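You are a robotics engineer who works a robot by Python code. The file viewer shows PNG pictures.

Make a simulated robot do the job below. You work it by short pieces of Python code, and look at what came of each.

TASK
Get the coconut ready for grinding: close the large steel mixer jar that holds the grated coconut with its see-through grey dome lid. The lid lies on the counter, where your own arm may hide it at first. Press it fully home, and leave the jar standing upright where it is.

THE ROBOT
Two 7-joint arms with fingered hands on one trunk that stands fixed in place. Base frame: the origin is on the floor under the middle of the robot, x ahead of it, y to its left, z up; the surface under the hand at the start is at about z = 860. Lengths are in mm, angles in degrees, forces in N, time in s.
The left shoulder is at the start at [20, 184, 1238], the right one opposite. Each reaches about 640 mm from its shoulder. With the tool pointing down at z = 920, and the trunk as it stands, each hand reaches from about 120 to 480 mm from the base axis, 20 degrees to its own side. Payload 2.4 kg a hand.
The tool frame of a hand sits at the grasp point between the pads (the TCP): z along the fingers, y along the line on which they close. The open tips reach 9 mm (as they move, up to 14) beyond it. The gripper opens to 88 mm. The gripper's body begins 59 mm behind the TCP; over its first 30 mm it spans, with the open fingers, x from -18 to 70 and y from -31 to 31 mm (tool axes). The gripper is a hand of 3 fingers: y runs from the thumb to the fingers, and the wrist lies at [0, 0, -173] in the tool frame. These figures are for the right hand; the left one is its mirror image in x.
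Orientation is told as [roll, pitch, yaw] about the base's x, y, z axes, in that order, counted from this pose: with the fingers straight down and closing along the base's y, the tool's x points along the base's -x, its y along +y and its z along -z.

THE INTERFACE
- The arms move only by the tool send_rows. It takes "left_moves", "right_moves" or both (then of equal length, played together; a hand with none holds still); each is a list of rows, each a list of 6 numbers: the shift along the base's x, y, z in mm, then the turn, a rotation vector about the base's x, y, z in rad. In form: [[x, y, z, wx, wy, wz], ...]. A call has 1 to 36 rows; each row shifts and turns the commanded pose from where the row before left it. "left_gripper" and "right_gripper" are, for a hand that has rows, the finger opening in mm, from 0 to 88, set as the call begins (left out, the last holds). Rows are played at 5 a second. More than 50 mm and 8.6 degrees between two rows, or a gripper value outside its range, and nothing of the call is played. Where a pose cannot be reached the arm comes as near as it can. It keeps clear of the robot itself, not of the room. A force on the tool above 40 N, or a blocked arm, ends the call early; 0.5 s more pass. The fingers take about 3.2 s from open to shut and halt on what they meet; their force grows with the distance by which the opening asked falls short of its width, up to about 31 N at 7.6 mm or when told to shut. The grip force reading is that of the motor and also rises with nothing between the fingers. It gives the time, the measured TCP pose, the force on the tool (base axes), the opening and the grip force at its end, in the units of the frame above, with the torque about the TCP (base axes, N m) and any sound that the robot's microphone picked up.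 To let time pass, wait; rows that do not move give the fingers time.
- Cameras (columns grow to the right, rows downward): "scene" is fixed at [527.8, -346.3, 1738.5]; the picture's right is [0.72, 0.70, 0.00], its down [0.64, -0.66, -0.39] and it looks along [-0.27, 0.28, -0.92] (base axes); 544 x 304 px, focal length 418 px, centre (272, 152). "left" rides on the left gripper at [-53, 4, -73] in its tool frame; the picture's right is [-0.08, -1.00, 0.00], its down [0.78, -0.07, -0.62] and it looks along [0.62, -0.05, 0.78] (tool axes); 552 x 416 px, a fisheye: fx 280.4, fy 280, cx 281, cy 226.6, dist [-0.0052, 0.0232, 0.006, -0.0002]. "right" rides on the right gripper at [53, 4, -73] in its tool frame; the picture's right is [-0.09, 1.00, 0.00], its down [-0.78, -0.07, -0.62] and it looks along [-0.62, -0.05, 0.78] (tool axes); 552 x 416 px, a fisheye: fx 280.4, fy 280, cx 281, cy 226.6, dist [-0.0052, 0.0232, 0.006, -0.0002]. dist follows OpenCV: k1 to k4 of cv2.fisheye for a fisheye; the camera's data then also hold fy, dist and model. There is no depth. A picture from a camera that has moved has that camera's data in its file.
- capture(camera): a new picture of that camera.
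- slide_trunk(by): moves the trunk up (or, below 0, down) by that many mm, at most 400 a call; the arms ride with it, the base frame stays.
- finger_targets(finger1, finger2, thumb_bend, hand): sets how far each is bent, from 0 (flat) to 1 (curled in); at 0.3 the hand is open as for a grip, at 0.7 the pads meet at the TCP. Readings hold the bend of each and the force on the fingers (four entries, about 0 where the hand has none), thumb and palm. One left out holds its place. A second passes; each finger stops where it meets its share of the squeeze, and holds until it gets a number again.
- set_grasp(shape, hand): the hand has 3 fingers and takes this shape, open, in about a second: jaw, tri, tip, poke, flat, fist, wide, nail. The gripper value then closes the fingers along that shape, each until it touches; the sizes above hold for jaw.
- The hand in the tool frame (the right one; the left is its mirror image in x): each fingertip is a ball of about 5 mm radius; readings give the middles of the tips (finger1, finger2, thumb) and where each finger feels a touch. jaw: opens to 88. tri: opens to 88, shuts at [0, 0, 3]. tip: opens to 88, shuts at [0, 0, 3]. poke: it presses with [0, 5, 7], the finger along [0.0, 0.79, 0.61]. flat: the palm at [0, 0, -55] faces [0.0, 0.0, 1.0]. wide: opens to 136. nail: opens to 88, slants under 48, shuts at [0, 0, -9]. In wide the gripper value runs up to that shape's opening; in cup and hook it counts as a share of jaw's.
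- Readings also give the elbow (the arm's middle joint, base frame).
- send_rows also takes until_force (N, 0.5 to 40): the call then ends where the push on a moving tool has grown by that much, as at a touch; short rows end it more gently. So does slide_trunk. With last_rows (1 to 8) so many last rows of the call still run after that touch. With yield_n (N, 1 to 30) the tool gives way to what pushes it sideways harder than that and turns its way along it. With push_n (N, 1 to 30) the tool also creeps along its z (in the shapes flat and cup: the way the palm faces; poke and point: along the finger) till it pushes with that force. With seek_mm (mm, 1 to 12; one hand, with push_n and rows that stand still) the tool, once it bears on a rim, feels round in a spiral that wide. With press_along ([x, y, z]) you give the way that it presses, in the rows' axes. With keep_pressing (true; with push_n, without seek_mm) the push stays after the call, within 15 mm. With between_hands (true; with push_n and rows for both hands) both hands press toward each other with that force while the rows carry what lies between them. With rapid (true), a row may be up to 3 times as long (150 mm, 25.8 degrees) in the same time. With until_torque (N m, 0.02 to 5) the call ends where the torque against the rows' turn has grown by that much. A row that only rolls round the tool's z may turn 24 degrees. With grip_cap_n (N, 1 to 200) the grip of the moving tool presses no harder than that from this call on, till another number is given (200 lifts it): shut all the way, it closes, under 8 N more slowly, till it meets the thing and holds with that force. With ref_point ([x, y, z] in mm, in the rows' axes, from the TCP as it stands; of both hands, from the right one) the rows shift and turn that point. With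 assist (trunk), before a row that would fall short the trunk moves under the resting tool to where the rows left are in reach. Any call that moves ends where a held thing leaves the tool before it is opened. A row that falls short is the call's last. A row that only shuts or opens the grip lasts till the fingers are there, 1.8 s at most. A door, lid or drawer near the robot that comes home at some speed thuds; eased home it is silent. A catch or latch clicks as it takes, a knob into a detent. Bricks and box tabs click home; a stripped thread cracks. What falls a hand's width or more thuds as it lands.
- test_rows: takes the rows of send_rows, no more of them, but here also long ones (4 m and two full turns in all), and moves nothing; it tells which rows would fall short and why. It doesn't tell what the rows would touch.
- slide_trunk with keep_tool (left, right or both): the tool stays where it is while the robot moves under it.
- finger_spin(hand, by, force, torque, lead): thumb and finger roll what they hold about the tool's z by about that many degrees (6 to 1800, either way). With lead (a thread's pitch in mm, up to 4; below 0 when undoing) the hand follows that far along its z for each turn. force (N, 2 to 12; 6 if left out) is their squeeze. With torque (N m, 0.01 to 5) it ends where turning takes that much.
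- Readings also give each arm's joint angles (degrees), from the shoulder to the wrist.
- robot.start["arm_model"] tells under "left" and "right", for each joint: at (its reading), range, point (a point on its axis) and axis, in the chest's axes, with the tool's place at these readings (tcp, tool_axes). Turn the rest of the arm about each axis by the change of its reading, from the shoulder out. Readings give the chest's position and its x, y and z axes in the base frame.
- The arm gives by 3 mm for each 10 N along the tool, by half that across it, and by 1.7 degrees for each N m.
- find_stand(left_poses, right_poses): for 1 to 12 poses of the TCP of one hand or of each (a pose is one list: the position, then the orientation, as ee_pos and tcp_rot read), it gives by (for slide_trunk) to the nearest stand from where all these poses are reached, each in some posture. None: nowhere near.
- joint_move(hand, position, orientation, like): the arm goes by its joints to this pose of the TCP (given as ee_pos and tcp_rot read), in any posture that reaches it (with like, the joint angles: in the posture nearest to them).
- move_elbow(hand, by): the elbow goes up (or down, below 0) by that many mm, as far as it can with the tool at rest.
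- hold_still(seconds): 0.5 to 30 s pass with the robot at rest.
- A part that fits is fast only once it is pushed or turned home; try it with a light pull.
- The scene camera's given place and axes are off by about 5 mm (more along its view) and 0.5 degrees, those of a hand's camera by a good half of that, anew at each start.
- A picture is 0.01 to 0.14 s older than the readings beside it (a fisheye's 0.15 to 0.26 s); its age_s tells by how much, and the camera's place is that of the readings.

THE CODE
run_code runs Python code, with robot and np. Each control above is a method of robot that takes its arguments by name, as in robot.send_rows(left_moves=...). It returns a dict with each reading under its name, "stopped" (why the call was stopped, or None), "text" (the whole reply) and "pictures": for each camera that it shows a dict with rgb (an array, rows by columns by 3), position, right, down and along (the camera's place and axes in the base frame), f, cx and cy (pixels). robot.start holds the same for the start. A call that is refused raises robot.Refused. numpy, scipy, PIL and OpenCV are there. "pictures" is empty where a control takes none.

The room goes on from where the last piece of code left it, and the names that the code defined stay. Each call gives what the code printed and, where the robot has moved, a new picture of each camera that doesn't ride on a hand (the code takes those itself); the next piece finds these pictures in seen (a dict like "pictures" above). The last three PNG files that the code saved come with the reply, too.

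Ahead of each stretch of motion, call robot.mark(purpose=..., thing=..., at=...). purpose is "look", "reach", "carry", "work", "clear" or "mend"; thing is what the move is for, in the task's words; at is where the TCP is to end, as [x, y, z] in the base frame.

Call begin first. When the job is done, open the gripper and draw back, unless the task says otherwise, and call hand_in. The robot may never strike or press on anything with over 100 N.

Request:
begin()

```text
The code runs in /workdir/runs/start0.
t: 0.0
left_ee_pos: [275.0, -10.8, 1192.9]
left_tcp_rot: [0.1, 0.0, 0.0]
left_force: [0.1, -0.5, 0.2]
left_wrist_torque: [-0.03, -0.01, 0.0]
left_grip_width: 87.8
left_grasp_force: 0.0
left_shape: jaw
left_bend: [0.3, 0.3, 0.3]
left_finger forces: [0.1, 0.0, 0.0, 0.0, 0.0, 0.0]
left_fingertips: [[-7.9, 48.5, 2.6], [8.3, 49.2, 2.5], [0.8, -51.0, 2.2]]
left_joint angles: [126.1, 10.6, 79.2, 96.3, 125.0, 83.8, -9.7]
left_elbow: [216.7, 201.8, 1374.8]
right_ee_pos: [271.5, -308.5, 1217.6]
right_tcp_rot: [0.0, 0.0, 0.1]
right_force: [1.2, -0.4, -0.1]
right_wrist_torque: [0.0, -0.01, 0.01]
right_grip_width: 87.9
right_grasp_force: 0.1
right_shape: jaw
right_bend: [0.3, 0.3, 0.3]
right_finger forces: [0.1, 0.1, 0.0, 0.0, 0.0, 0.0]
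right_fingertips: [[8.4, 49.3, 4.0], [-7.9, 48.5, 3.5], [0.9, -50.6, 2.6]]
right_joint angles: [141.1, -23.5, -65.9, 105.9, -134.7, 80.2, 22.0]
right_elbow: [170.8, -113.6, 1410.9]
trunk travel left (down, up): [-451.0, 379.0]
chest position: [-0.1, 0.9, 1238.0]
chest axes: [[1.0, 0.0, -0.0003], [0.0, 1.0, 0.0], [0.0003, 0.0, 1.0]]
at 0 s; pictures: scene
```

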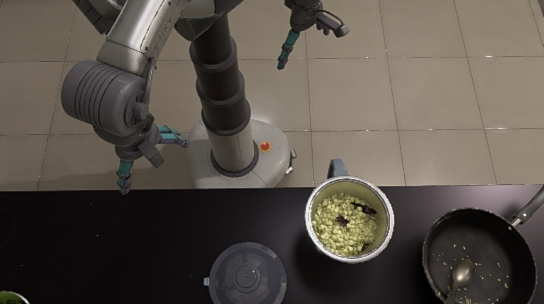

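```python
from PIL import Image
import cv2
def cap(c, name=None, s=2):
    r = robot.capture(camera=c)
    p = r['pictures'][c]
    im = Image.fromarray(p['rgb'])
    im.resize((im.width*s, im.height*s), Image.LANCZOS).save((name or c)+'.png')
    return p
ps = cap('scene', s=3); pl = cap('left'); pr = cap('right')
for p in (ps,pl,pr):
    print({k:v for k,v in p.items() if k!='rgb'})
print(robot.start['arm_model'])
print(robot.start.keys())
```

```text
{'position': array([ 527.8, -346.3, 1738.5]), 'right': array([0.7173, 0.6967, 0.    ]), 'down': array([ 0.6423, -0.6612, -0.3876]), 'along': array([-0.2701,  0.278 , -0.9218]), 'f': 417.6, 'cx': 272.0, 'cy': 152.0, 'age_s': 0.113}
{'position': array([ 328.3,   -7.4, 1266.6]), 'right': array([ 0.0841, -0.9965,  0.    ]), 'down': array([-0.7806, -0.0659,  0.6215]), 'along': array([-0.6192, -0.0524, -0.7834]), 'f': 280.4, 'cx': 281.0, 'cy': 226.6, 'fy': 280.0, 'dist': array([-0.0052,  0.0232,  0.006 , -0.0002]), 'model': 'fisheye', 'age_s': 0.193}
{'position': array([ 219.8, -304.9, 1289.7]), 'right': array([8.430e-02, 9.965e-01, 4.000e-04]), 'down': array([ 0.7801, -0.0662,  0.6222]), 'along': array([ 0.62  , -0.0522, -0.7829]), 'f': 280.4, 'cx': 281.0, 'cy': 226.6, 'fy': 280.0, 'dist': array([-0.0052,  0.0232,  0.006 , -0.0002]), 'model': 'fisheye', 'age_s': 0.24}
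{'left': {'at': [126.11, 10.65, 79.18, 96.32, 125.03, 83.79, -9.74], 'range': [[-66.0, 170.0], [-23.0, 147.0], [-147.0, 147.0], [2.0, 144.0], [-164.0, 164.0], [-115.0, 115.0], [-172.0, 172.0]], 'point': [[19.7, 123.2, 0.2], [19.7, 184.4, 0.2], [76.6, 197.6, 41.8], [216.3, 203.3, 137.7], [249.6, 136.1, 145.0], [274.9, -11.0, 128.7], [274.9, -11.0, 73.7]], 'axis': [[0.0, -1.0, 0.0], [-0.5896, 0.0, 0.8077], [-0.7938, -0.1848, -0.5794], [0.5511, 0.1845, -0.8138], [-0.1684, 0.9798, 0.1081], [0.9856, 0.1694, 0.0005], [-0.0005, -0.0001, 1.0]], 'slides': [False, False, False, False, False, False, False], 'tcp': [275.0, -11.0, -44.3], 'tool_axes': [[-1.0, -0.0002, -0.0005], [-0.0002, 1.0, 0.0001], [0.0005, 0.0001, -1.0]]}, 'right': {'at': [141.12, -23.47, -65.86, 105.86, -134.73, 80.19, 21.96], 'range': [[-66.0, 170.0], [-23.0, 147.0], [-147.0, 147.0], [2.0, 144.0], [-164.0, 164.0], [-115.0, 115.0], [-172.0, 172.0]], 'point': [[19.7, -123.1, 0.2], [19.7, -184.3, 0.2], [61.0, -155.7, 51.5], [171.7, -110.9, 171.8], [216.1, -171.5, 178.0], [271.4, -308.7, 152.5], [271.5, -308.7, 97.5]], 'axis': [[0.0, -1.0, 0.0], [0.7786, 0.0, -0.6275], [0.5756, 0.3984, 0.7142], [0.6084, 0.375, -0.6995], [0.3684, -0.9141, -0.1697], [0.9276, 0.3736, 0.001], [0.0012, -0.0003, -1.0]], 'slides': [False, False, False, False, False, False, False], 'tcp': [271.6, -308.8, -20.6], 'tool_axes': [[-1.0, 0.0003, -0.0012], [0.0003, 1.0, -0.0003], [0.0012, -0.0003, -1.0]]}}
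dict_keys(['stopped', 'text', 't', 'left_ee_pos', 'left_tcp_rot', 'left_force', 'left_wrist_torque', 'left_grip_width', 'left_grasp_force', 'left_shape', 'left_bend', 'left_finger forces', 'left_fingertips', 'left_joint angles', 'left_elbow', 'right_ee_pos', 'right_tcp_rot', 'right_force', 'right_wrist_torque', 'right_grip_width', 'right_grasp_force', 'right_shape', 'right_bend', 'right_finger forces', 'right_fingertips', 'right_joint angles', 'right_elbow', 'trunk travel left (down, up)', 'chest position', 'chest axes', 'pictures', 'arm_model'])
at 0 s; pictures: scene.png, left.png, right.png
```

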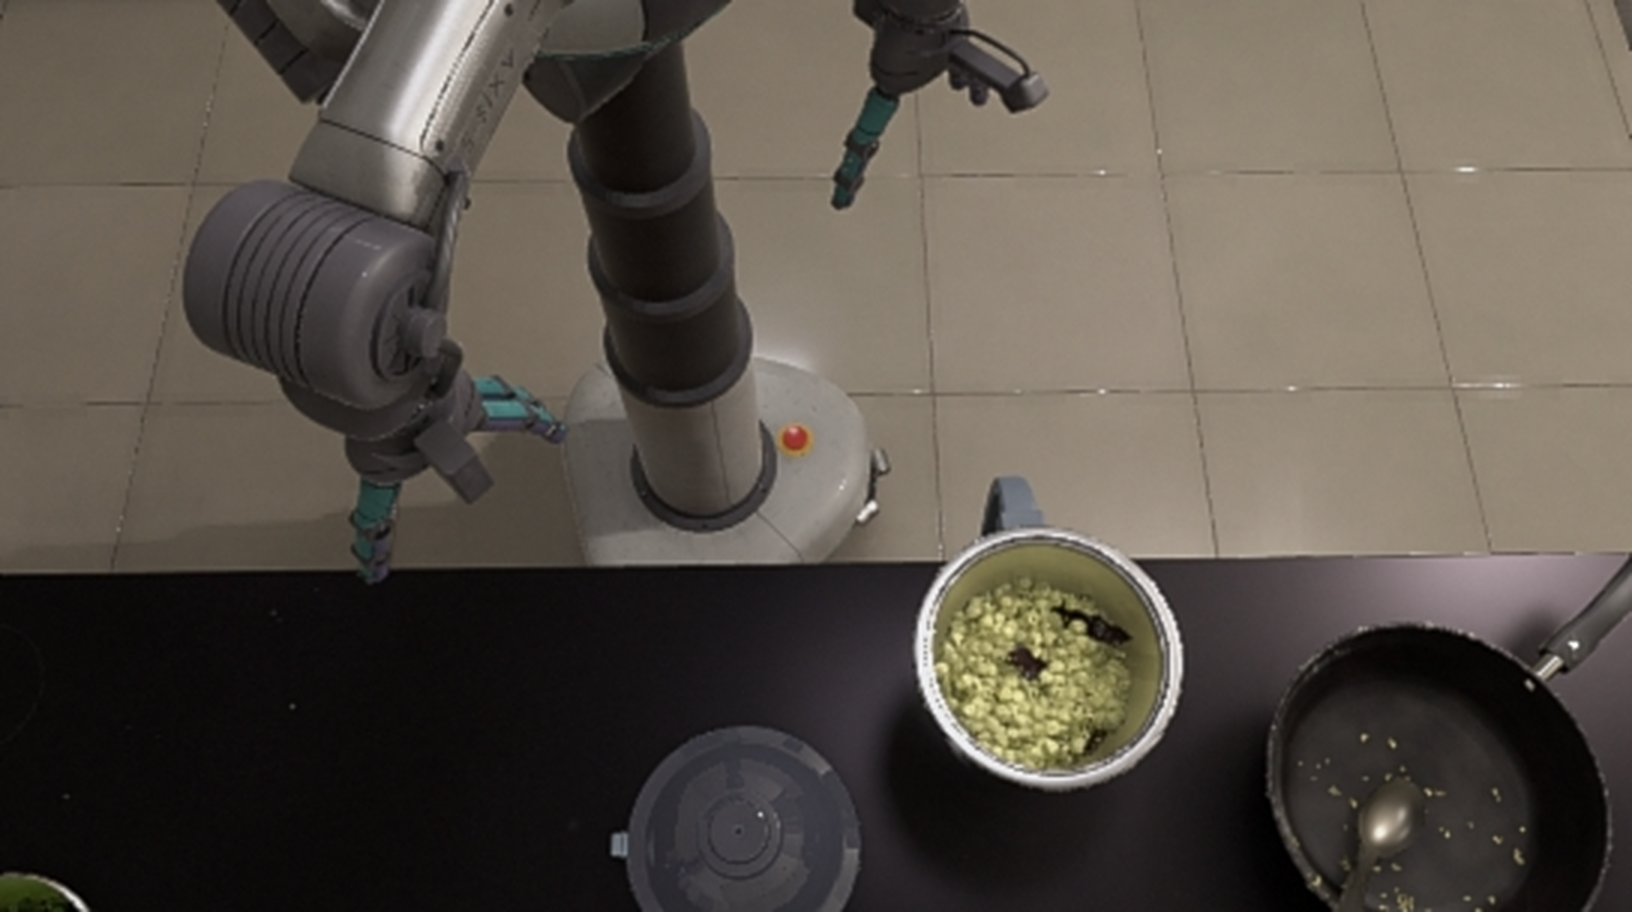

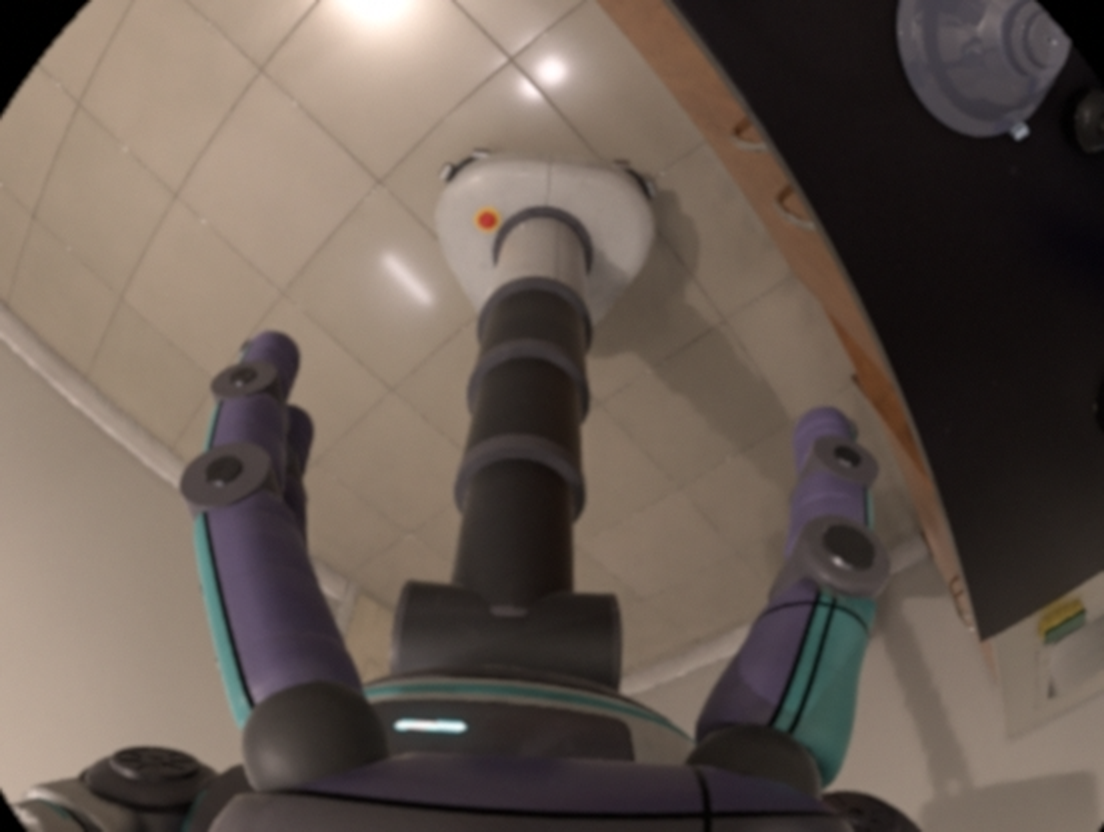

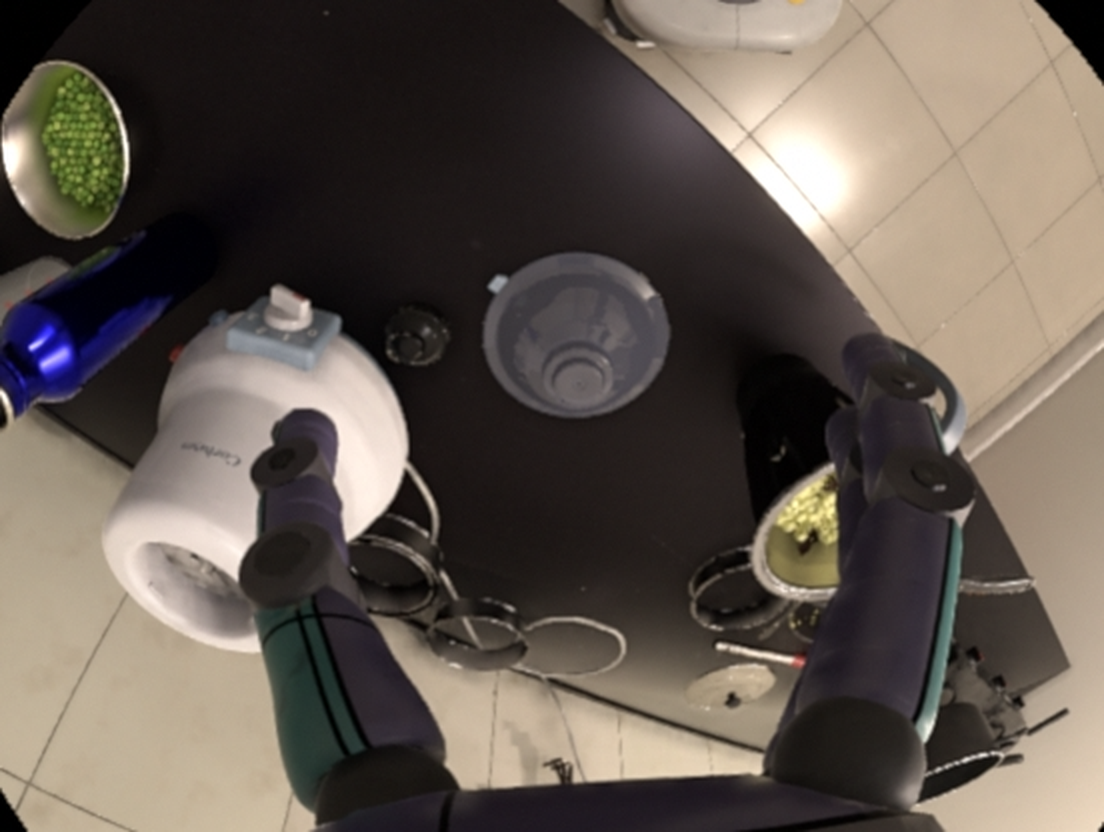

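```python
def ray(p,u,v):
    if p.get('model')=='fisheye':
        K=np.array([[p['f'],0,p['cx']],[0,p['fy'],p['cy']],[0,0,1]])
        xd=(u-p['cx'])/p['f']; yd=(v-p['cy'])/p['fy']
        td=np.hypot(xd,yd); t=td; k=p['dist']
        for i in range(20):
            f=t*(1+k[0]*t**2+k[1]*t**4+k[2]*t**6+k[3]*t**8)-td
            df=1+3*k[0]*t**2+5*k[1]*t**4+7*k[2]*t**6+9*k[3]*t**8
            t-=f/df
        s=np.sin(t)/max(td,1e-9)
        d=xd*s*p['right']+yd*s*p['down']+np.cos(t)*p['along']
    else:
        d=(u-p['cx'])/p['f']*p['right']+(v-p['cy'])/p['f']*p['down']+p['along']
    return d/np.linalg.norm(d)
def proj(p,X):
    X=np.atleast_2d(X)-p['position']
    x=X@p['right'];y=X@p['down'];z=X@p['along']
    if p.get('model')=='fisheye':
        r=np.hypot(x,y); t=np.arctan2(r,z);k=p['dist']
        td=t*(1+k[0]*t**2+k[1]*t**4+k[2]*t**6+k[3]*t**8)
        return np.c_[p['cx']+p['f']*td*x/np.maximum(r,1e-9),p['cy']+p['fy']*td*y/np.maximum(r,1e-9)]
    return np.c_[p['cx']+p['f']*x/z,p['cy']+p['f']*y/z]
def onz(p,u,v,z):
    d=ray(p,u,v); return p['position']+d*(z-p['position'][2])/d[2]
def tri(obs):
    A=np.zeros((3,3));b=np.zeros(3)
    for p,u,v in obs:
        d=ray(p,u,v);M=np.eye(3)-np.outer(d,d);A+=M;b+=M@p['position']
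    X=np.linalg.solve(A,b)
    return X,[np.round(proj(p,X)[0]-[u,v],1) for p,u,v in obs]
def crop(p,x0,y0,x1,y1,name,s=8,gamma=0.7,curves=()):
    a=(255*(p['rgb'][y0:y1,x0:x1]/255.)**gamma).astype(np.uint8)
    a=cv2.resize(a,None,fx=s,fy=s,interpolation=cv2.INTER_CUBIC)
    for x in range((x0+9)//10*10,x1,10):
        X=int((x-x0+.5)*s); cv2.line(a,(X,0),(X,8),(255,255,0),1); cv2.putText(a,str(x),(X-12,20),0,0.4,(255,255,0),1)
    for y in range((y0+9)//10*10,y1,10):
        Y=int((y-y0+.5)*s); cv2.line(a,(0,Y),(8,Y),(255,255,0),1); cv2.putText(a,str(y),(10,Y+4),0,0.4,(255,255,0),1)
    for c in curves:
        uv=proj(p,c)
        for u,v in uv:
            cv2.circle(a,(int((u-x0+.5)*s),int((v-y0+.5)*s)),1,(255,0,0),-1)
    Image.fromarray(a).save(name+'.png')
crop(ps,195,230,300,304,'a',s=10)
crop(pr,230,115,345,220,'b',s=9)
crop(pl,440,0,552,80,'c',s=9)
```

```text
at 0 s; pictures: a.png, b.png, c.png
```

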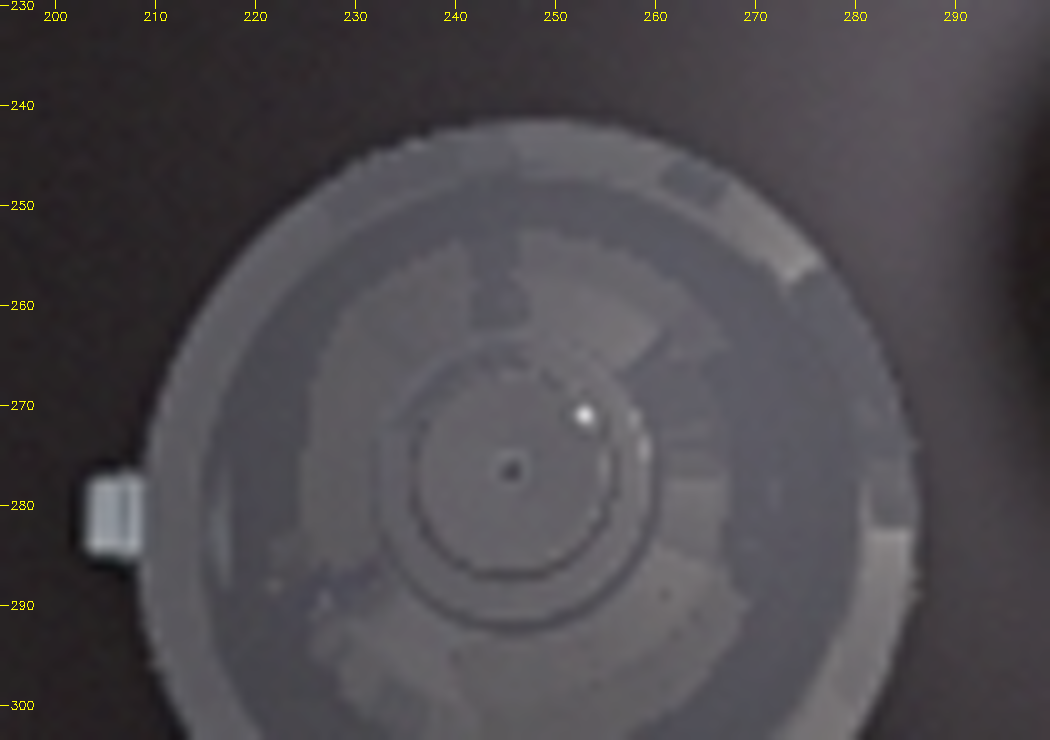

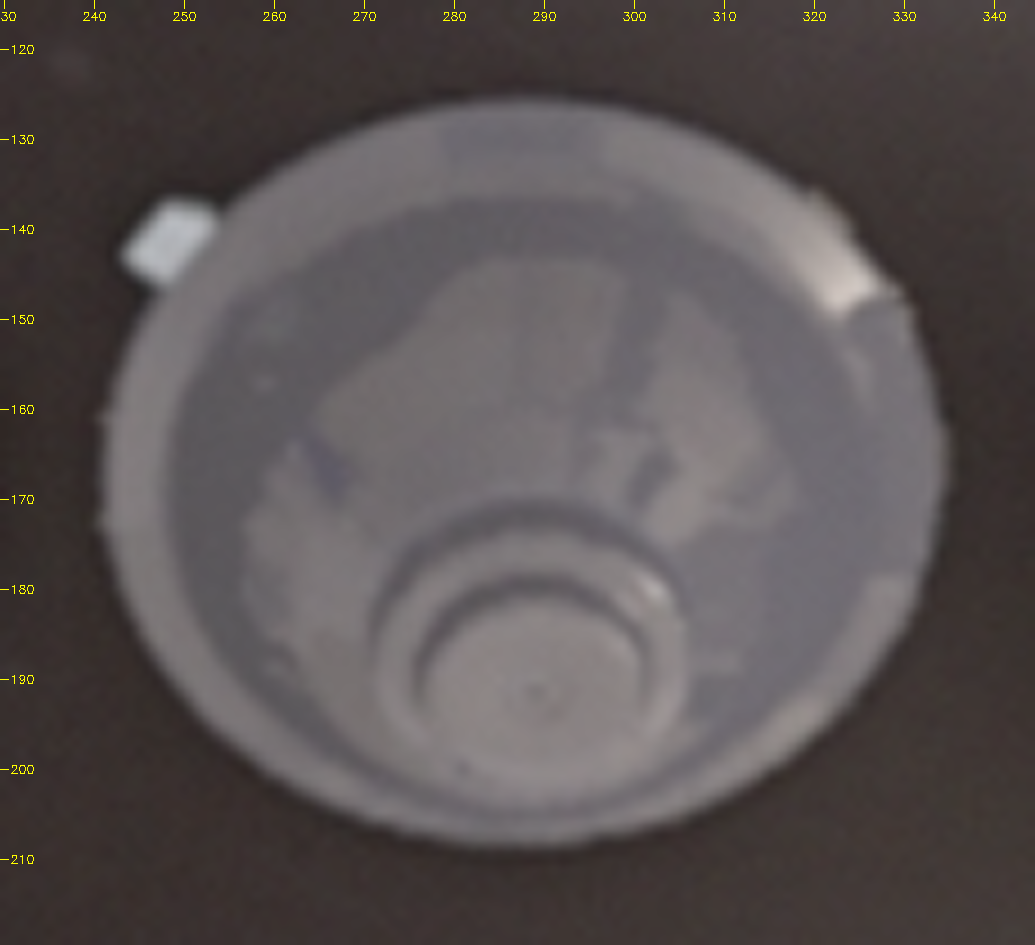

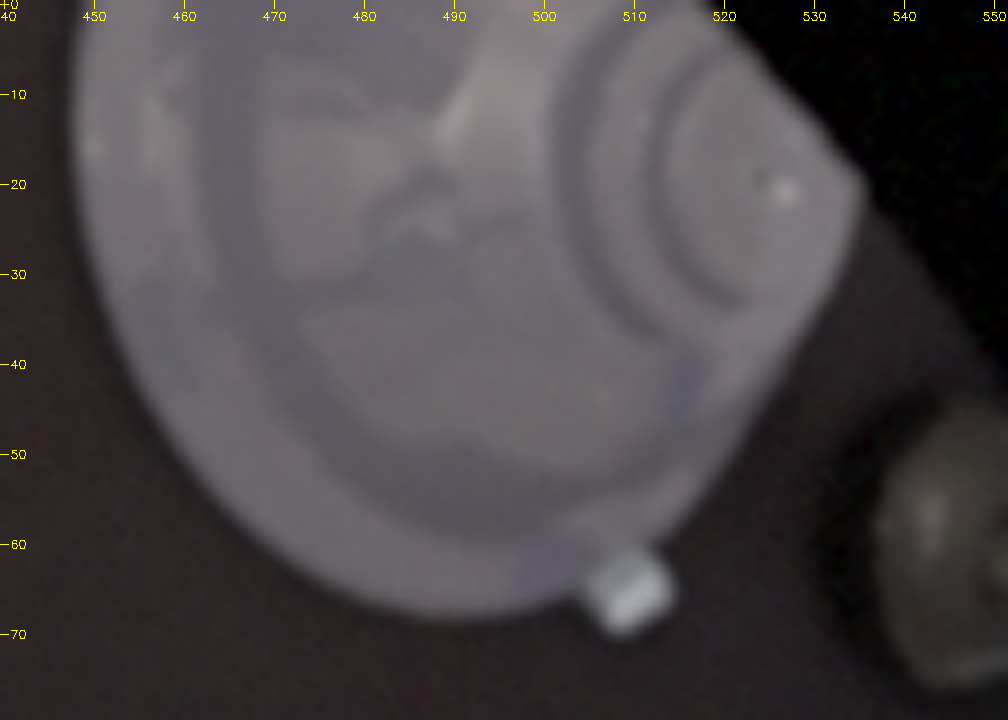

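```python
print(tri([(ps,245.6,276.5),(pr,289.2,191.3),(pl,524.2,19.4)]))
print(tri([(ps,245.6,276.5),(pr,289.2,191.3)]))
print(tri([(pl,524.2,19.4),(pr,289.2,191.3)]))
print(tri([(ps,205.8,281),(pr,248.2,141.5),(pl,509.5,65)]))
crop(ps,295,150,405,270,'a',s=8)
crop(pr,355,160,500,330,'b',s=6,gamma=0.5)
```

```text
(array([ 433.11815725, -313.96831781,  936.11167001]), [array([ 1.9, -1.1]), array([-2.2, -0.7]), array([0.7, 0.3])])
(array([ 432.51730604, -314.35525928,  939.05796585]), [array([ 1.5, -1.3]), array([-2.5, -0. ])])
(array([ 432.62871485, -310.69003528,  938.59273415]), [array([ 0.2, -0.2]), array([ 0. , -0.3])])
(array([ 374.62885849, -373.34573006,  867.56103107]), [array([ 2. , -0.7]), array([-1.9, -1. ]), array([0.6, 0.1])])
at 0 s; pictures: a.png, b.png
```

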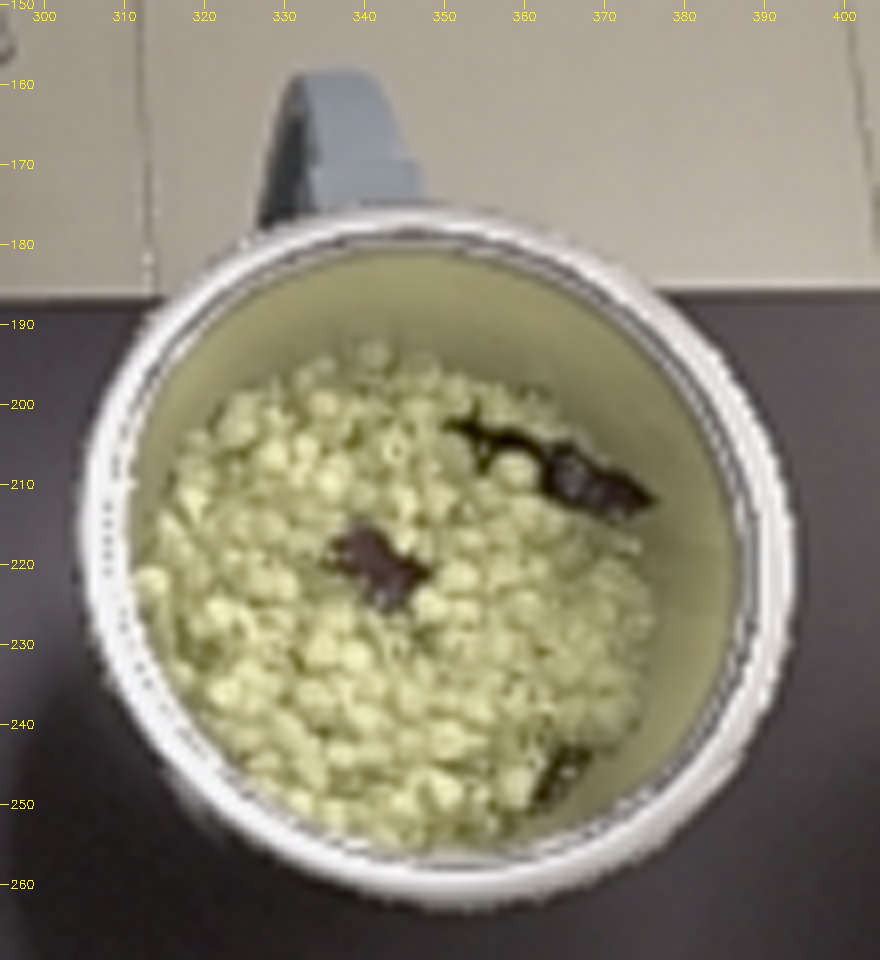

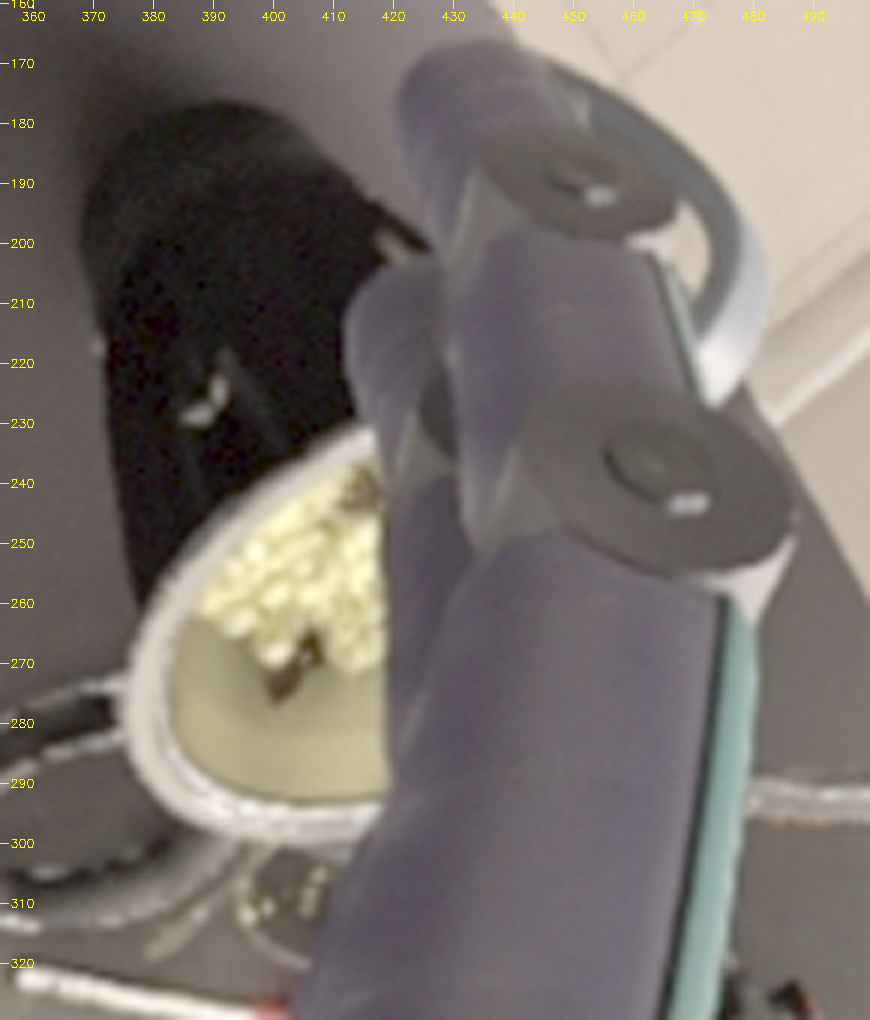

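```python
from scipy.optimize import least_squares
def circ(c,r,n=120):
    a=np.linspace(0,2*np.pi,n,endpoint=False)
    return np.c_[c[0]+r*np.cos(a),c[1]+r*np.sin(a),np.full(n,c[2])]
def px(pts,x0,y0,s): return [(x/s+x0-.5,y/s+y0-.5) for x,y in pts]
def fitc(sets,x0,fixz=None):
    def res(q):
        z=q[2] if fixz is None else fixz
        o=[]
        for p,pts in sets:
            for u,v in pts:
                X=onz(p,u,v,z); o.append(np.hypot(X[0]-q[0],X[1]-q[1])-q[3])
        return o
    s=least_squares(res,x0); return s.x.round(1),np.round(s.fun,1)
js=px([(78,520),(110,380),(200,272),(410,205),(560,240),(700,340),(770,460),(795,570),(760,730),(650,850),(470,910),(300,868),(170,760),(100,640)],295,150,8)
jr=px([(370,425),(280,470),(200,535),(145,610),(118,700),(135,775),(200,828),(290,843),(360,838)],355,160,6)
print(fitc([(ps,js),(pr,jr)],[480,-130,1030,75]))
for z in (1000,1020,1040,1060): print(z,fitc([(ps,js)],[480,-130,1030,75],z)[0],fitc([(pr,jr)],[480,-130,1030,75],z)[0])
ls=px([(140,540),(165,400),(250,255),(380,155),(540,118),(700,158),(820,260),(895,400),(918,520),(900,650),(165,680)],195,230,10)
lr=px([(103,470),(135,335),(300,155),(420,108),(540,97),(680,122),(780,175),(925,360),(946,460),(910,615),(800,750),(660,825),(520,848),(350,815),(220,735),(130,605)],230,115,9)
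ll=px([(73,100),(90,270),(150,420),(260,548),(370,605),(470,620),(560,603)],440,0,9)
print('lid',fitc([(ps,ls),(pr,lr),(pl,ll)],[433,-312,870,75]))
for z in (860,865,870,875,880): print(z,fitc([(ps,ls)],[433,-312,870,75],z)[0],fitc([(pr,lr)],[433,-312,870,75],z)[0],fitc([(pl,ll)],[433,-312,870,75],z)[0])
ks=px([(412,470),(440,398),(510,365),(615,470),(585,548),(510,578),(440,548)],195,230,10)
kr=px([(425,690),(450,630),(535,598),(610,625),(642,690)],230,115,9)
print('knob',fitc([(ps,ks)],[433,-312,870,20],937)[0],fitc([(pr,kr)],[433,-312,870,20],938)[0])
ks2=px([(375,480),(410,580),(520,630),(620,585),(657,480),(620,385),(510,335)],195,230,10)
kr2=px([(380,660),(420,575),(530,532),(640,570),(688,660)],230,115,9)
for z in (925,930,935): print('k2',fitc([(ps,ks2)],[433,-312,870,20],z)[0],fitc([(pr,kr2)],[433,-312,870,20],z)[0])
```

```text
(array([ 500.7, -131.8, 1047.9,   74.3]), array([ 1.4,  1.5,  0.9, -0.6, -1.6, -0.9, -0.7,  0.5,  1.2,  1.3,  2.7,
        1.8,  0.5,  0.9,  0.5,  0.4, -0.5, -2.2, -3.6, -3.1, -1.5, -0.4,
        1.5]))
1000 [ 499.3 -118.3 1047.5   80.1] [ 554.8  -91.7 1021.1   91.4]
1020 [ 500.1 -124.5 1030.    77.9] [ 531.7 -106.4  859.5   85.1]
1040 [ 500.8 -130.7 1030.    75.8] [ 508.6 -121.1 1026.8   78.8]
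1060 [ 501.6 -136.9 1030.    73.6] [ 485.4 -135.8 1030.    72.5]
lid (array([ 432.3, -314. ,  867.3,   78.5]), array([ 2.9,  1.2, -0.6, -1.8, -3. , -4.7, -6.4, -5.9, -3.9, -2. ,  3.7,
       -2.4, -3. , -2. , -1.4, -0.9,  0.1,  0.4,  2.2,  3.2,  3.2,  3.1,
        3.1,  2.7,  1.1, -0.2, -1.9,  3.2,  3.6,  3.5,  2.4,  0.8,  0.1,
       -0.2]))
860 [ 431.3 -318.4 -153.4   78.4] [ 437.9 -311.6  870.    80.4] [ 432.9 -316.4  869.8   80.1]
865 [ 431.9 -318.6  873.7   78. ] [ 435.4 -311.5  870.    79.5] [ 431.7 -312.6  870.    79.1]
870 [  432.4  -318.7 -2200.2    77.5] [ 432.8 -311.4  878.    78.5] [ 430.4 -308.8  866.1   78.1]
875 [ 433.  -318.9  885.9   77.1] [ 430.3 -311.4  870.1   77.6] [ 429.1 -305.   838.4   77.1]
880 [ 433.5 -319.   869.8   76.6] [ 427.7 -311.3  870.    76.7] [ 427.8 -301.2  870.    76.1]
knob [ 432.4 -317.6 -150.8   19. ] [ 433.6 -311.5  870.    17.7]
k2 [ 432.9 -318.2 -151.8   26.5] [ 436.8 -311.4  822.3   25.9]
k2 [ 433.4 -318.3  870.    26.3] [ 433.9 -311.3  870.    25.5]
k2 [ 434.  -318.5  870.    26.2] [ 430.9 -311.2 -151.1   25.1]
at 0 s; pictures: none, as the robot has not moved
```

```python
from scipy.spatial.transform import Rotation as Rot
cur=np.array(robot.start['right_ee_pos'])
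for pit in (0,-8,-12,-16,-20):
    rows=[list(np.array([425,-312,1010])-cur)+[0,np.radians(pit),0],[8,0,-82,0,0,0],[0,0,215,0,0,0],[68,180,0,0,0,0],[0,0,-45,0,0,0],[10,0,0,0,0,0]]
    r=robot.test_rows(right_moves=[[float(x) for x in q] for q in rows])
    print(pit,r['text'])
```

```text
0 right hand would fall short: row 4, 5, 6 (row 4: the arm is stretched; short by 68.0 mm and 0.0 degrees; no clear posture reaches the last pose from here; it does with the tool turned by [21.0, -21.0, 0.0] degrees about the base axes; with assist the robot looks for a place from which the rows are in reach)
right fingertips at the last pose, as now bent (base frame): [[503.0, -83.0, 1094.0], [519.0, -83.0, 1094.0], [511.0, -182.0, 1095.0]]
-8 right hand would fall short: row 4, 6 (row 4: the arm is stretched; short by 6.0 mm and 0.0 degrees; no clear posture reaches the last pose from here; it does with the tool turned by [0.0, -15.0, 0.0] degrees about the base axes; with assist the robot looks for a place from which the rows are in reach)
right fingertips at the last pose, as now bent (base frame): [[504.0, -83.0, 1092.0], [520.0, -83.0, 1095.0], [512.0, -182.0, 1095.0]]
-12 every row is in reach
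right fingertips at the last pose, as now bent (base frame): [[504.0, -83.0, 1092.0], [520.0, -83.0, 1095.0], [512.0, -182.0, 1095.0]]
-16 every row is in reach
right fingertips at the last pose, as now bent (base frame): [[505.0, -83.0, 1092.0], [520.0, -83.0, 1096.0], [512.0, -182.0, 1095.0]]
-20 every row is in reach
right fingertips at the last pose, as now bent (base frame): [[505.0, -83.0, 1091.0], [520.0, -83.0, 1097.0], [512.0, -182.0, 1095.0]]
at 0 s; pictures: scene
```

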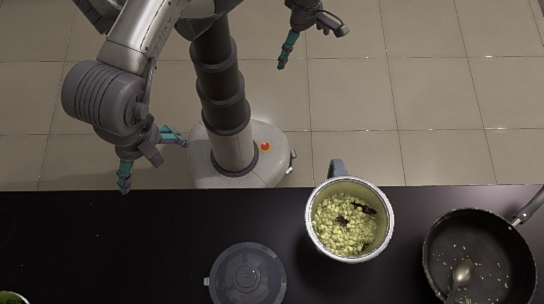

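```python
state={'pos':np.array(robot.start['right_ee_pos'],float)}
def show(r):
    for k in ('t','stopped','right_ee_pos','right_tcp_rot','right_force','right_wrist_torque','right_grip_width','right_grasp_force','right_bend','right_finger forces','right_fingertips','right_elbow'):
        print(k,r.get(k))
def smooth(n):
    t=np.linspace(0,1,n+1); return t*t*(3-2*t)
def bez(P,n):
    s=smooth(n); P=[np.array(p,float) for p in P]; out=[]
    for t in s:
        Q=P
        while len(Q)>1: Q=[a*(1-t)+b*t for a,b in zip(Q[:-1],Q[1:])]
        out.append(Q[0])
    return np.array(out)
def mkrows(P,n,rv=(0,0,0)):
    pts=bez(P,n); ds=np.diff(smooth(n))
    return [[float(x) for x in list(d)+list(np.array(rv)*k)] for d,k in zip(np.diff(pts,axis=0),ds)]
goal=[420,-312,995]
rows=mkrows([state['pos'],[390,-312,1130],goal],12,(0,np.radians(-14),0))
print(robot.test_rows(right_moves=rows)['text'])
robot.mark(purpose='reach',thing='see-through grey dome lid',at=[433,-312,928])
r=robot.send_rows(right_moves=rows,right_gripper=80); show(r)
state['pos']=np.array(goal,float)
pr2=cap('right'); ps2=cap('scene')
```

```text
every row is in reach
right fingertips at the last pose, as now bent (base frame): [[413.0, -263.0, 989.0], [429.0, -263.0, 993.0], [421.0, -362.0, 992.0]]
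t 2.9
stopped None
right_ee_pos [421.4, -312.5, 994.2]
right_tcp_rot [0.0, -13.7, -0.1]
right_force [-0.5, 0.1, -0.4]
right_wrist_torque [-0.02, 0.01, 0.02]
right_grip_width 79.4
right_grasp_force 0.0
right_bend [0.34, 0.34, 0.34]
right_finger forces [0.1, 0.1, 0.1, 0.0, 0.0, 0.0]
right_fingertips [[7.7, 45.3, 3.5], [-7.6, 44.7, 3.1], [0.0, -46.7, 3.7]]
right_elbow [252.2, -178.6, 1290.9]
at 3 s; pictures: scene, right.png, scene.png
```

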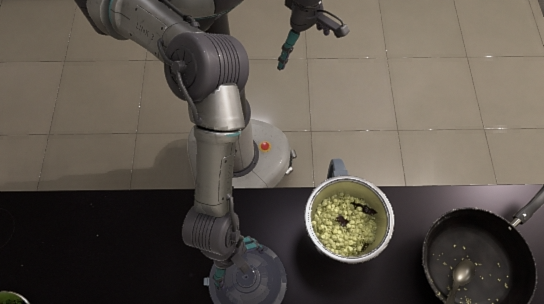

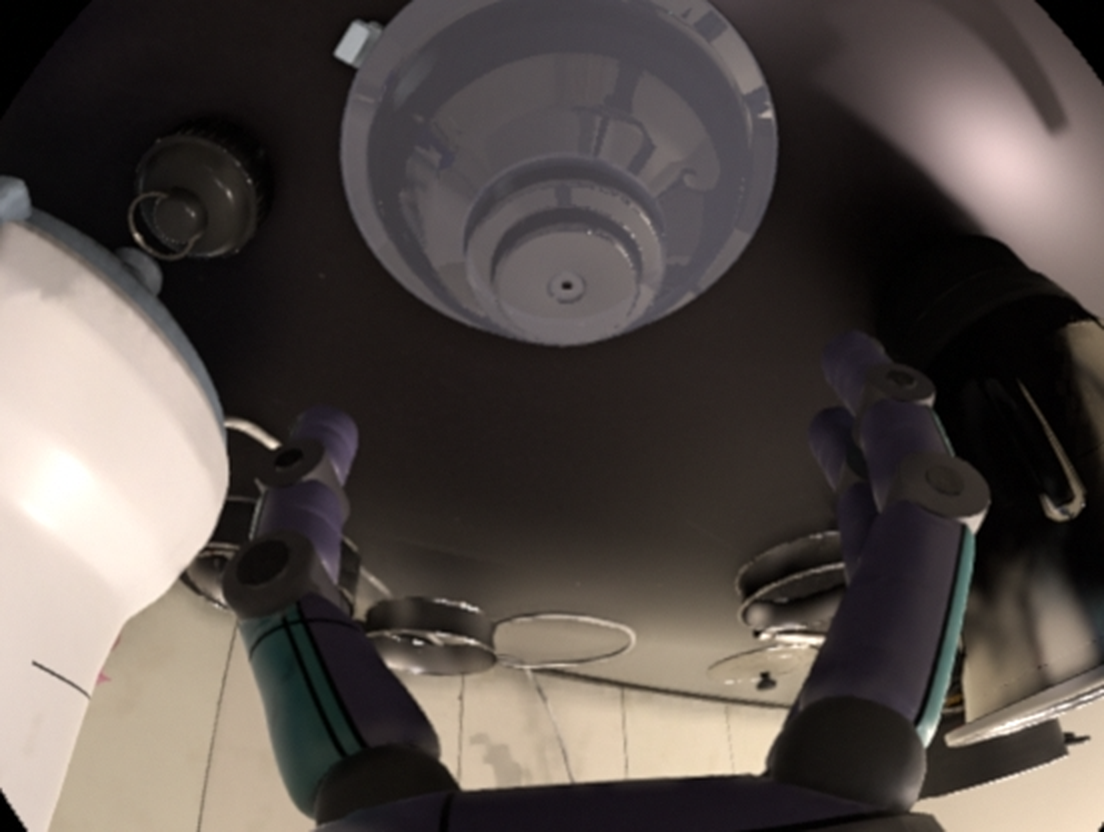

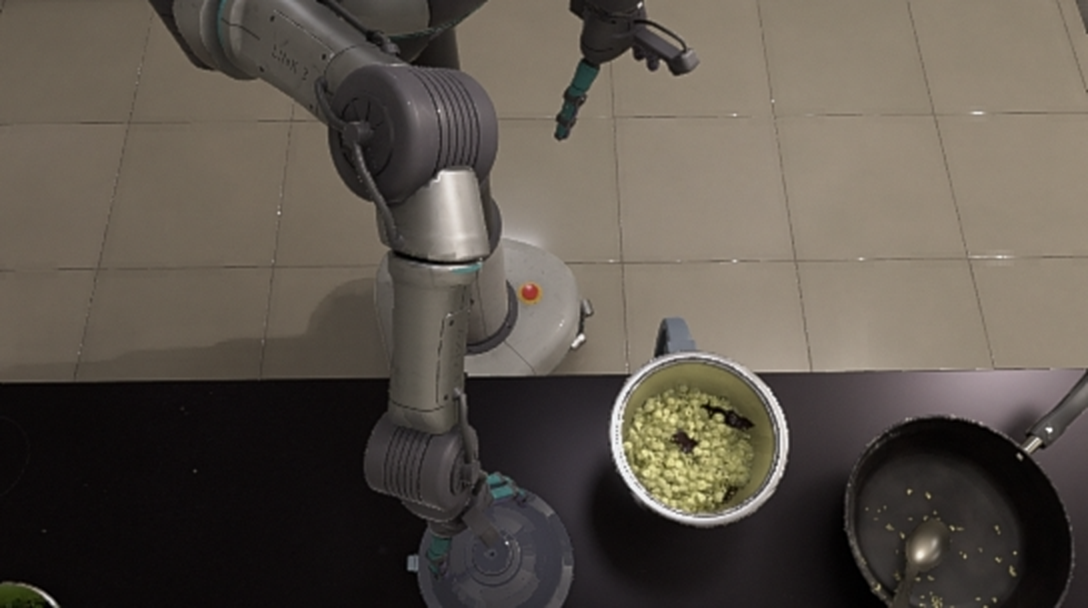

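```python
pr2=cap('right')
print({k:v for k,v in pr2.items() if k!='rgb'})
crop(pr2,220,60,345,185,'a',s=8,gamma=0.8)
crop(pr2,450,300,552,400,'b',s=8,gamma=0.8)
crop(pr2,160,0,400,185,'c',s=5,gamma=0.8)
```

```text
{'position': array([ 352.5, -306.6, 1053. ]), 'right': array([0.0813, 0.9965, 0.0211]), 'down': array([ 0.6109, -0.0666,  0.7889]), 'along': array([ 0.7875, -0.0512, -0.6142]), 'f': 280.4, 'cx': 281.0, 'cy': 226.6, 'fy': 280.0, 'dist': array([-0.0052,  0.0232,  0.006 , -0.0002]), 'model': 'fisheye', 'age_s': 0.228}
at 3 s; pictures: a.png, b.png, c.png
```

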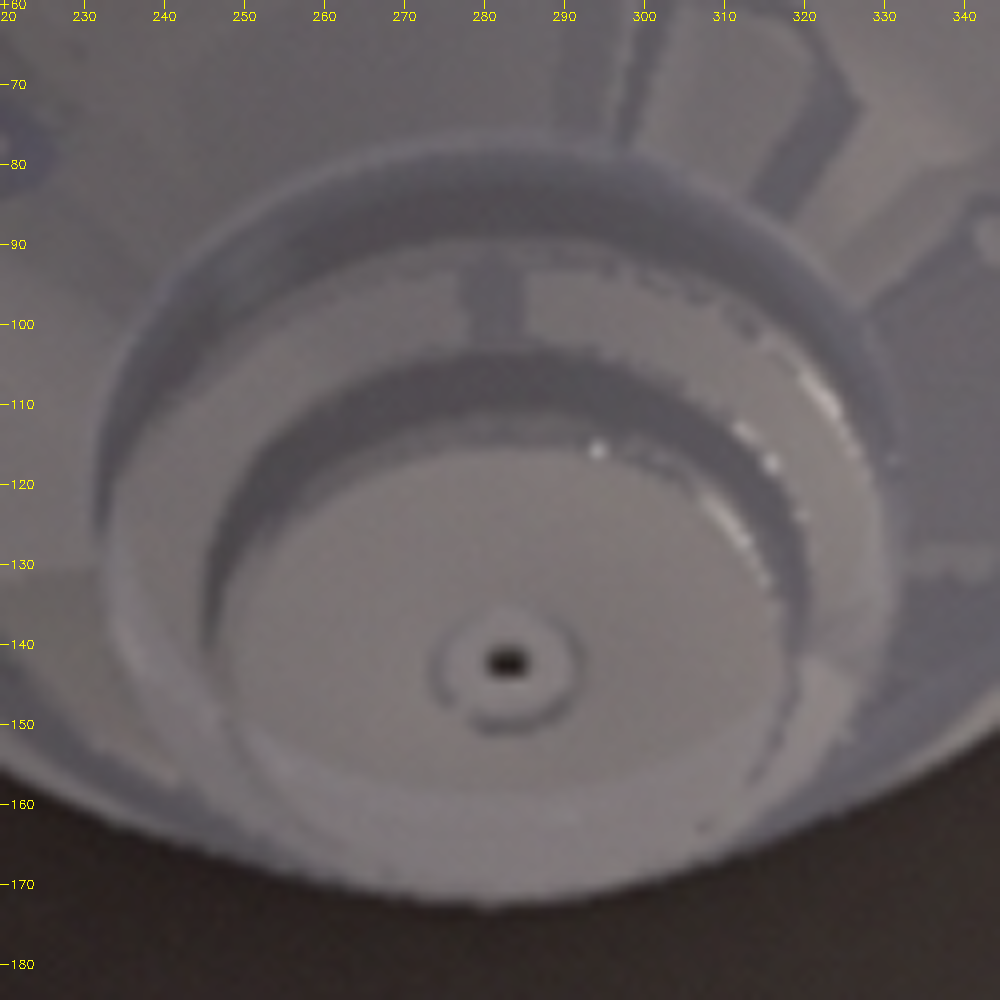

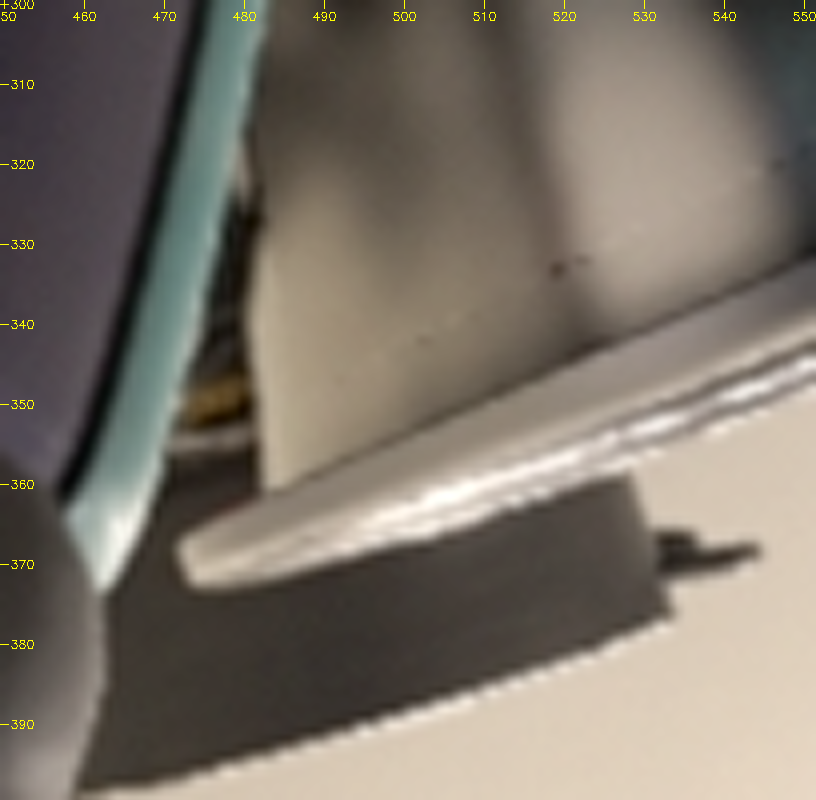

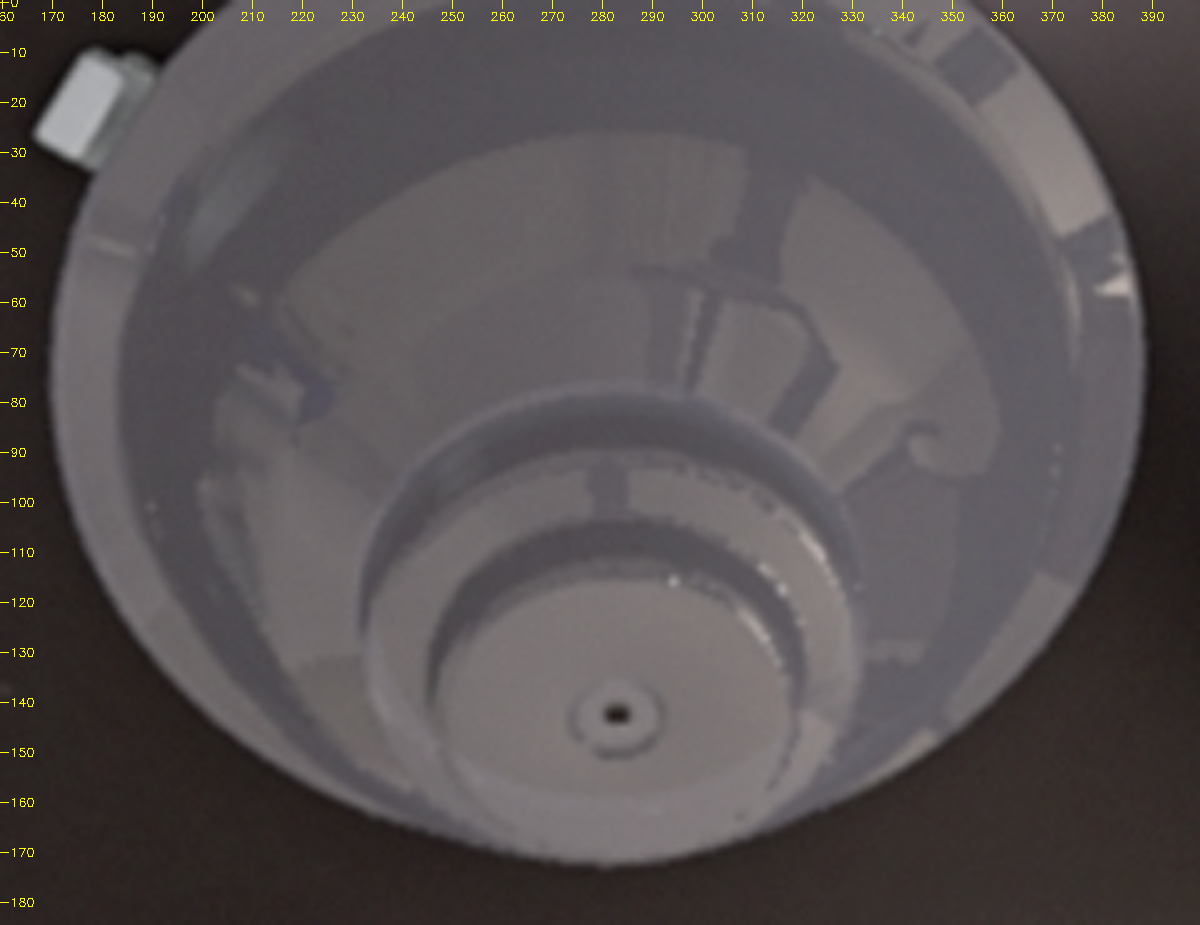

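```python
h=px([(508,663)],220,60,8)[0]
print(tri([(pr2,*h),(pr,289.2,191.3),(pl,524.2,19.4)]))
print(tri([(pr2,*h),(pl,524.2,19.4)]))
for z in (930,935,938,941): print(onz(pr2,*h,z))
sets={
'top':px([(228,650),(260,560),(350,485),(510,447),(640,470),(740,545),(785,650)],220,60,8),
'capup':px([(222,620),(265,515),(360,442),(510,412),(640,435),(740,510),(795,620)],220,60,8),
'capbot':px([(203,620),(240,480),(350,388),(500,350),(640,375),(750,455),(808,580)],220,60,8),
'colup':px([(110,520),(180,380),(330,270),(500,236),(680,272),(810,370),(880,500)],220,60,8),
'colbot':px([(92,480),(150,320),(300,195),(500,148),(680,185),(830,300),(895,450)],220,60,8),
'outer':px([(228,0),(150,90),(75,220),(50,380),(90,560),(200,705),(400,820),(850,795),(1020,665),(1110,520),(1145,350),(1105,170),(985,0)],160,0,5),
'domebot':px([(380,0),(250,90),(150,240),(118,400),(160,570),(1050,550),(1080,370),(1040,200),(930,65)],160,0,5)}
for k,pts in sets.items():
    out=[]
    for z in np.arange(850,950,1.):
        q,f=fitc([(pr2,pts)],[433,-312,z,30],z); out.append((abs(q[0]-433.0),z,q,np.abs(f).max()))
    print(k,min(out,key=lambda a:a[0])[1:])
# jar rim side view: tip
for pt in px([(178,545),(190,585)],450,300,8):
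    d=ray(pr2,*pt); 
    c=np.array([500.7,-131.8])-pr2['position'][:2]; dh=d[:2]/np.linalg.norm(d[:2]); t=c@dh
    print('tangent dist',dh[0]*c[1]-dh[1]*c[0],'z',pr2['position'][2]+t*d[2]/np.linalg.norm(d[:2]))
crop(pr2,450,300,552,400,'b',s=8,gamma=0.8,curves=[circ([500.7,-131.8,1048],74.3,300)])
def toolR(r,h='right'):
    return Rot.from_euler('xyz',r[h+'_tcp_rot'],degrees=True).as_matrix()@np.diag([-1,1,-1.])
tips=np.array(r['right_ee_pos'])+np.array(r['right_fingertips'])@toolR(r).T
print(tips,proj(pr2,tips))
crop(pr2,120,150,480,260,'a',s=4,gamma=0.6,curves=[circ(t,5,20) for t in tips])
```

```text
(array([ 432.3453616 , -310.22285859,  938.90088986]), [array([-1. ,  0.6]), array([ 0.3, -0.4]), array([ 0.1, -0.1])])
(array([ 431.90941301, -309.70876364,  939.22267761]), [array([-0. ,  0.2]), array([-0.1,  0.1])])
[ 438.21789045 -309.92267899  930.        ]
[ 434.73342336 -309.78761074  935.        ]
[ 432.6427431  -309.70656979  938.        ]
[ 430.55206285 -309.62552884  941.        ]
top (np.float64(940.0), array([ 433.1, -309.9,  940. ,   17.2]), np.float64(0.2))
capup (np.float64(937.0), array([ 433.2, -309.8,  896.2,   17.9]), np.float64(0.2))
capbot (np.float64(932.0), array([ 433.2, -309.8,  931.9,   19.4]), np.float64(0.1))
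colup (np.float64(929.0), array([ 432.9, -310.2,  929. ,   25.3]), np.float64(0.1))
colbot (np.float64(920.0), array([ 432.9, -310.1,  928. ,   27.4]), np.float64(0.1))
outer (np.float64(866.0), array([ 433.2, -310.3,  739.9,   78.2]), np.float64(1.1))
domebot (np.float64(870.0), array([ 433. , -309.8,  877.9,   67.5]), np.float64(0.6))
tangent dist 69.07950768432279 z 1042.2396676483402
tangent dist 68.83651684752097 z 1045.9769780550369
[[ 414.82707879 -267.18845908  988.97592436]
 [ 429.59597538 -267.81423661  992.98816764]
 [ 422.19479297 -359.20145831  990.60526826]] [[409.42775124 181.68061028]
 [401.07433653 218.8305379 ]
 [150.75422226 218.09469857]]
at 3 s; pictures: b.png, a.png
```

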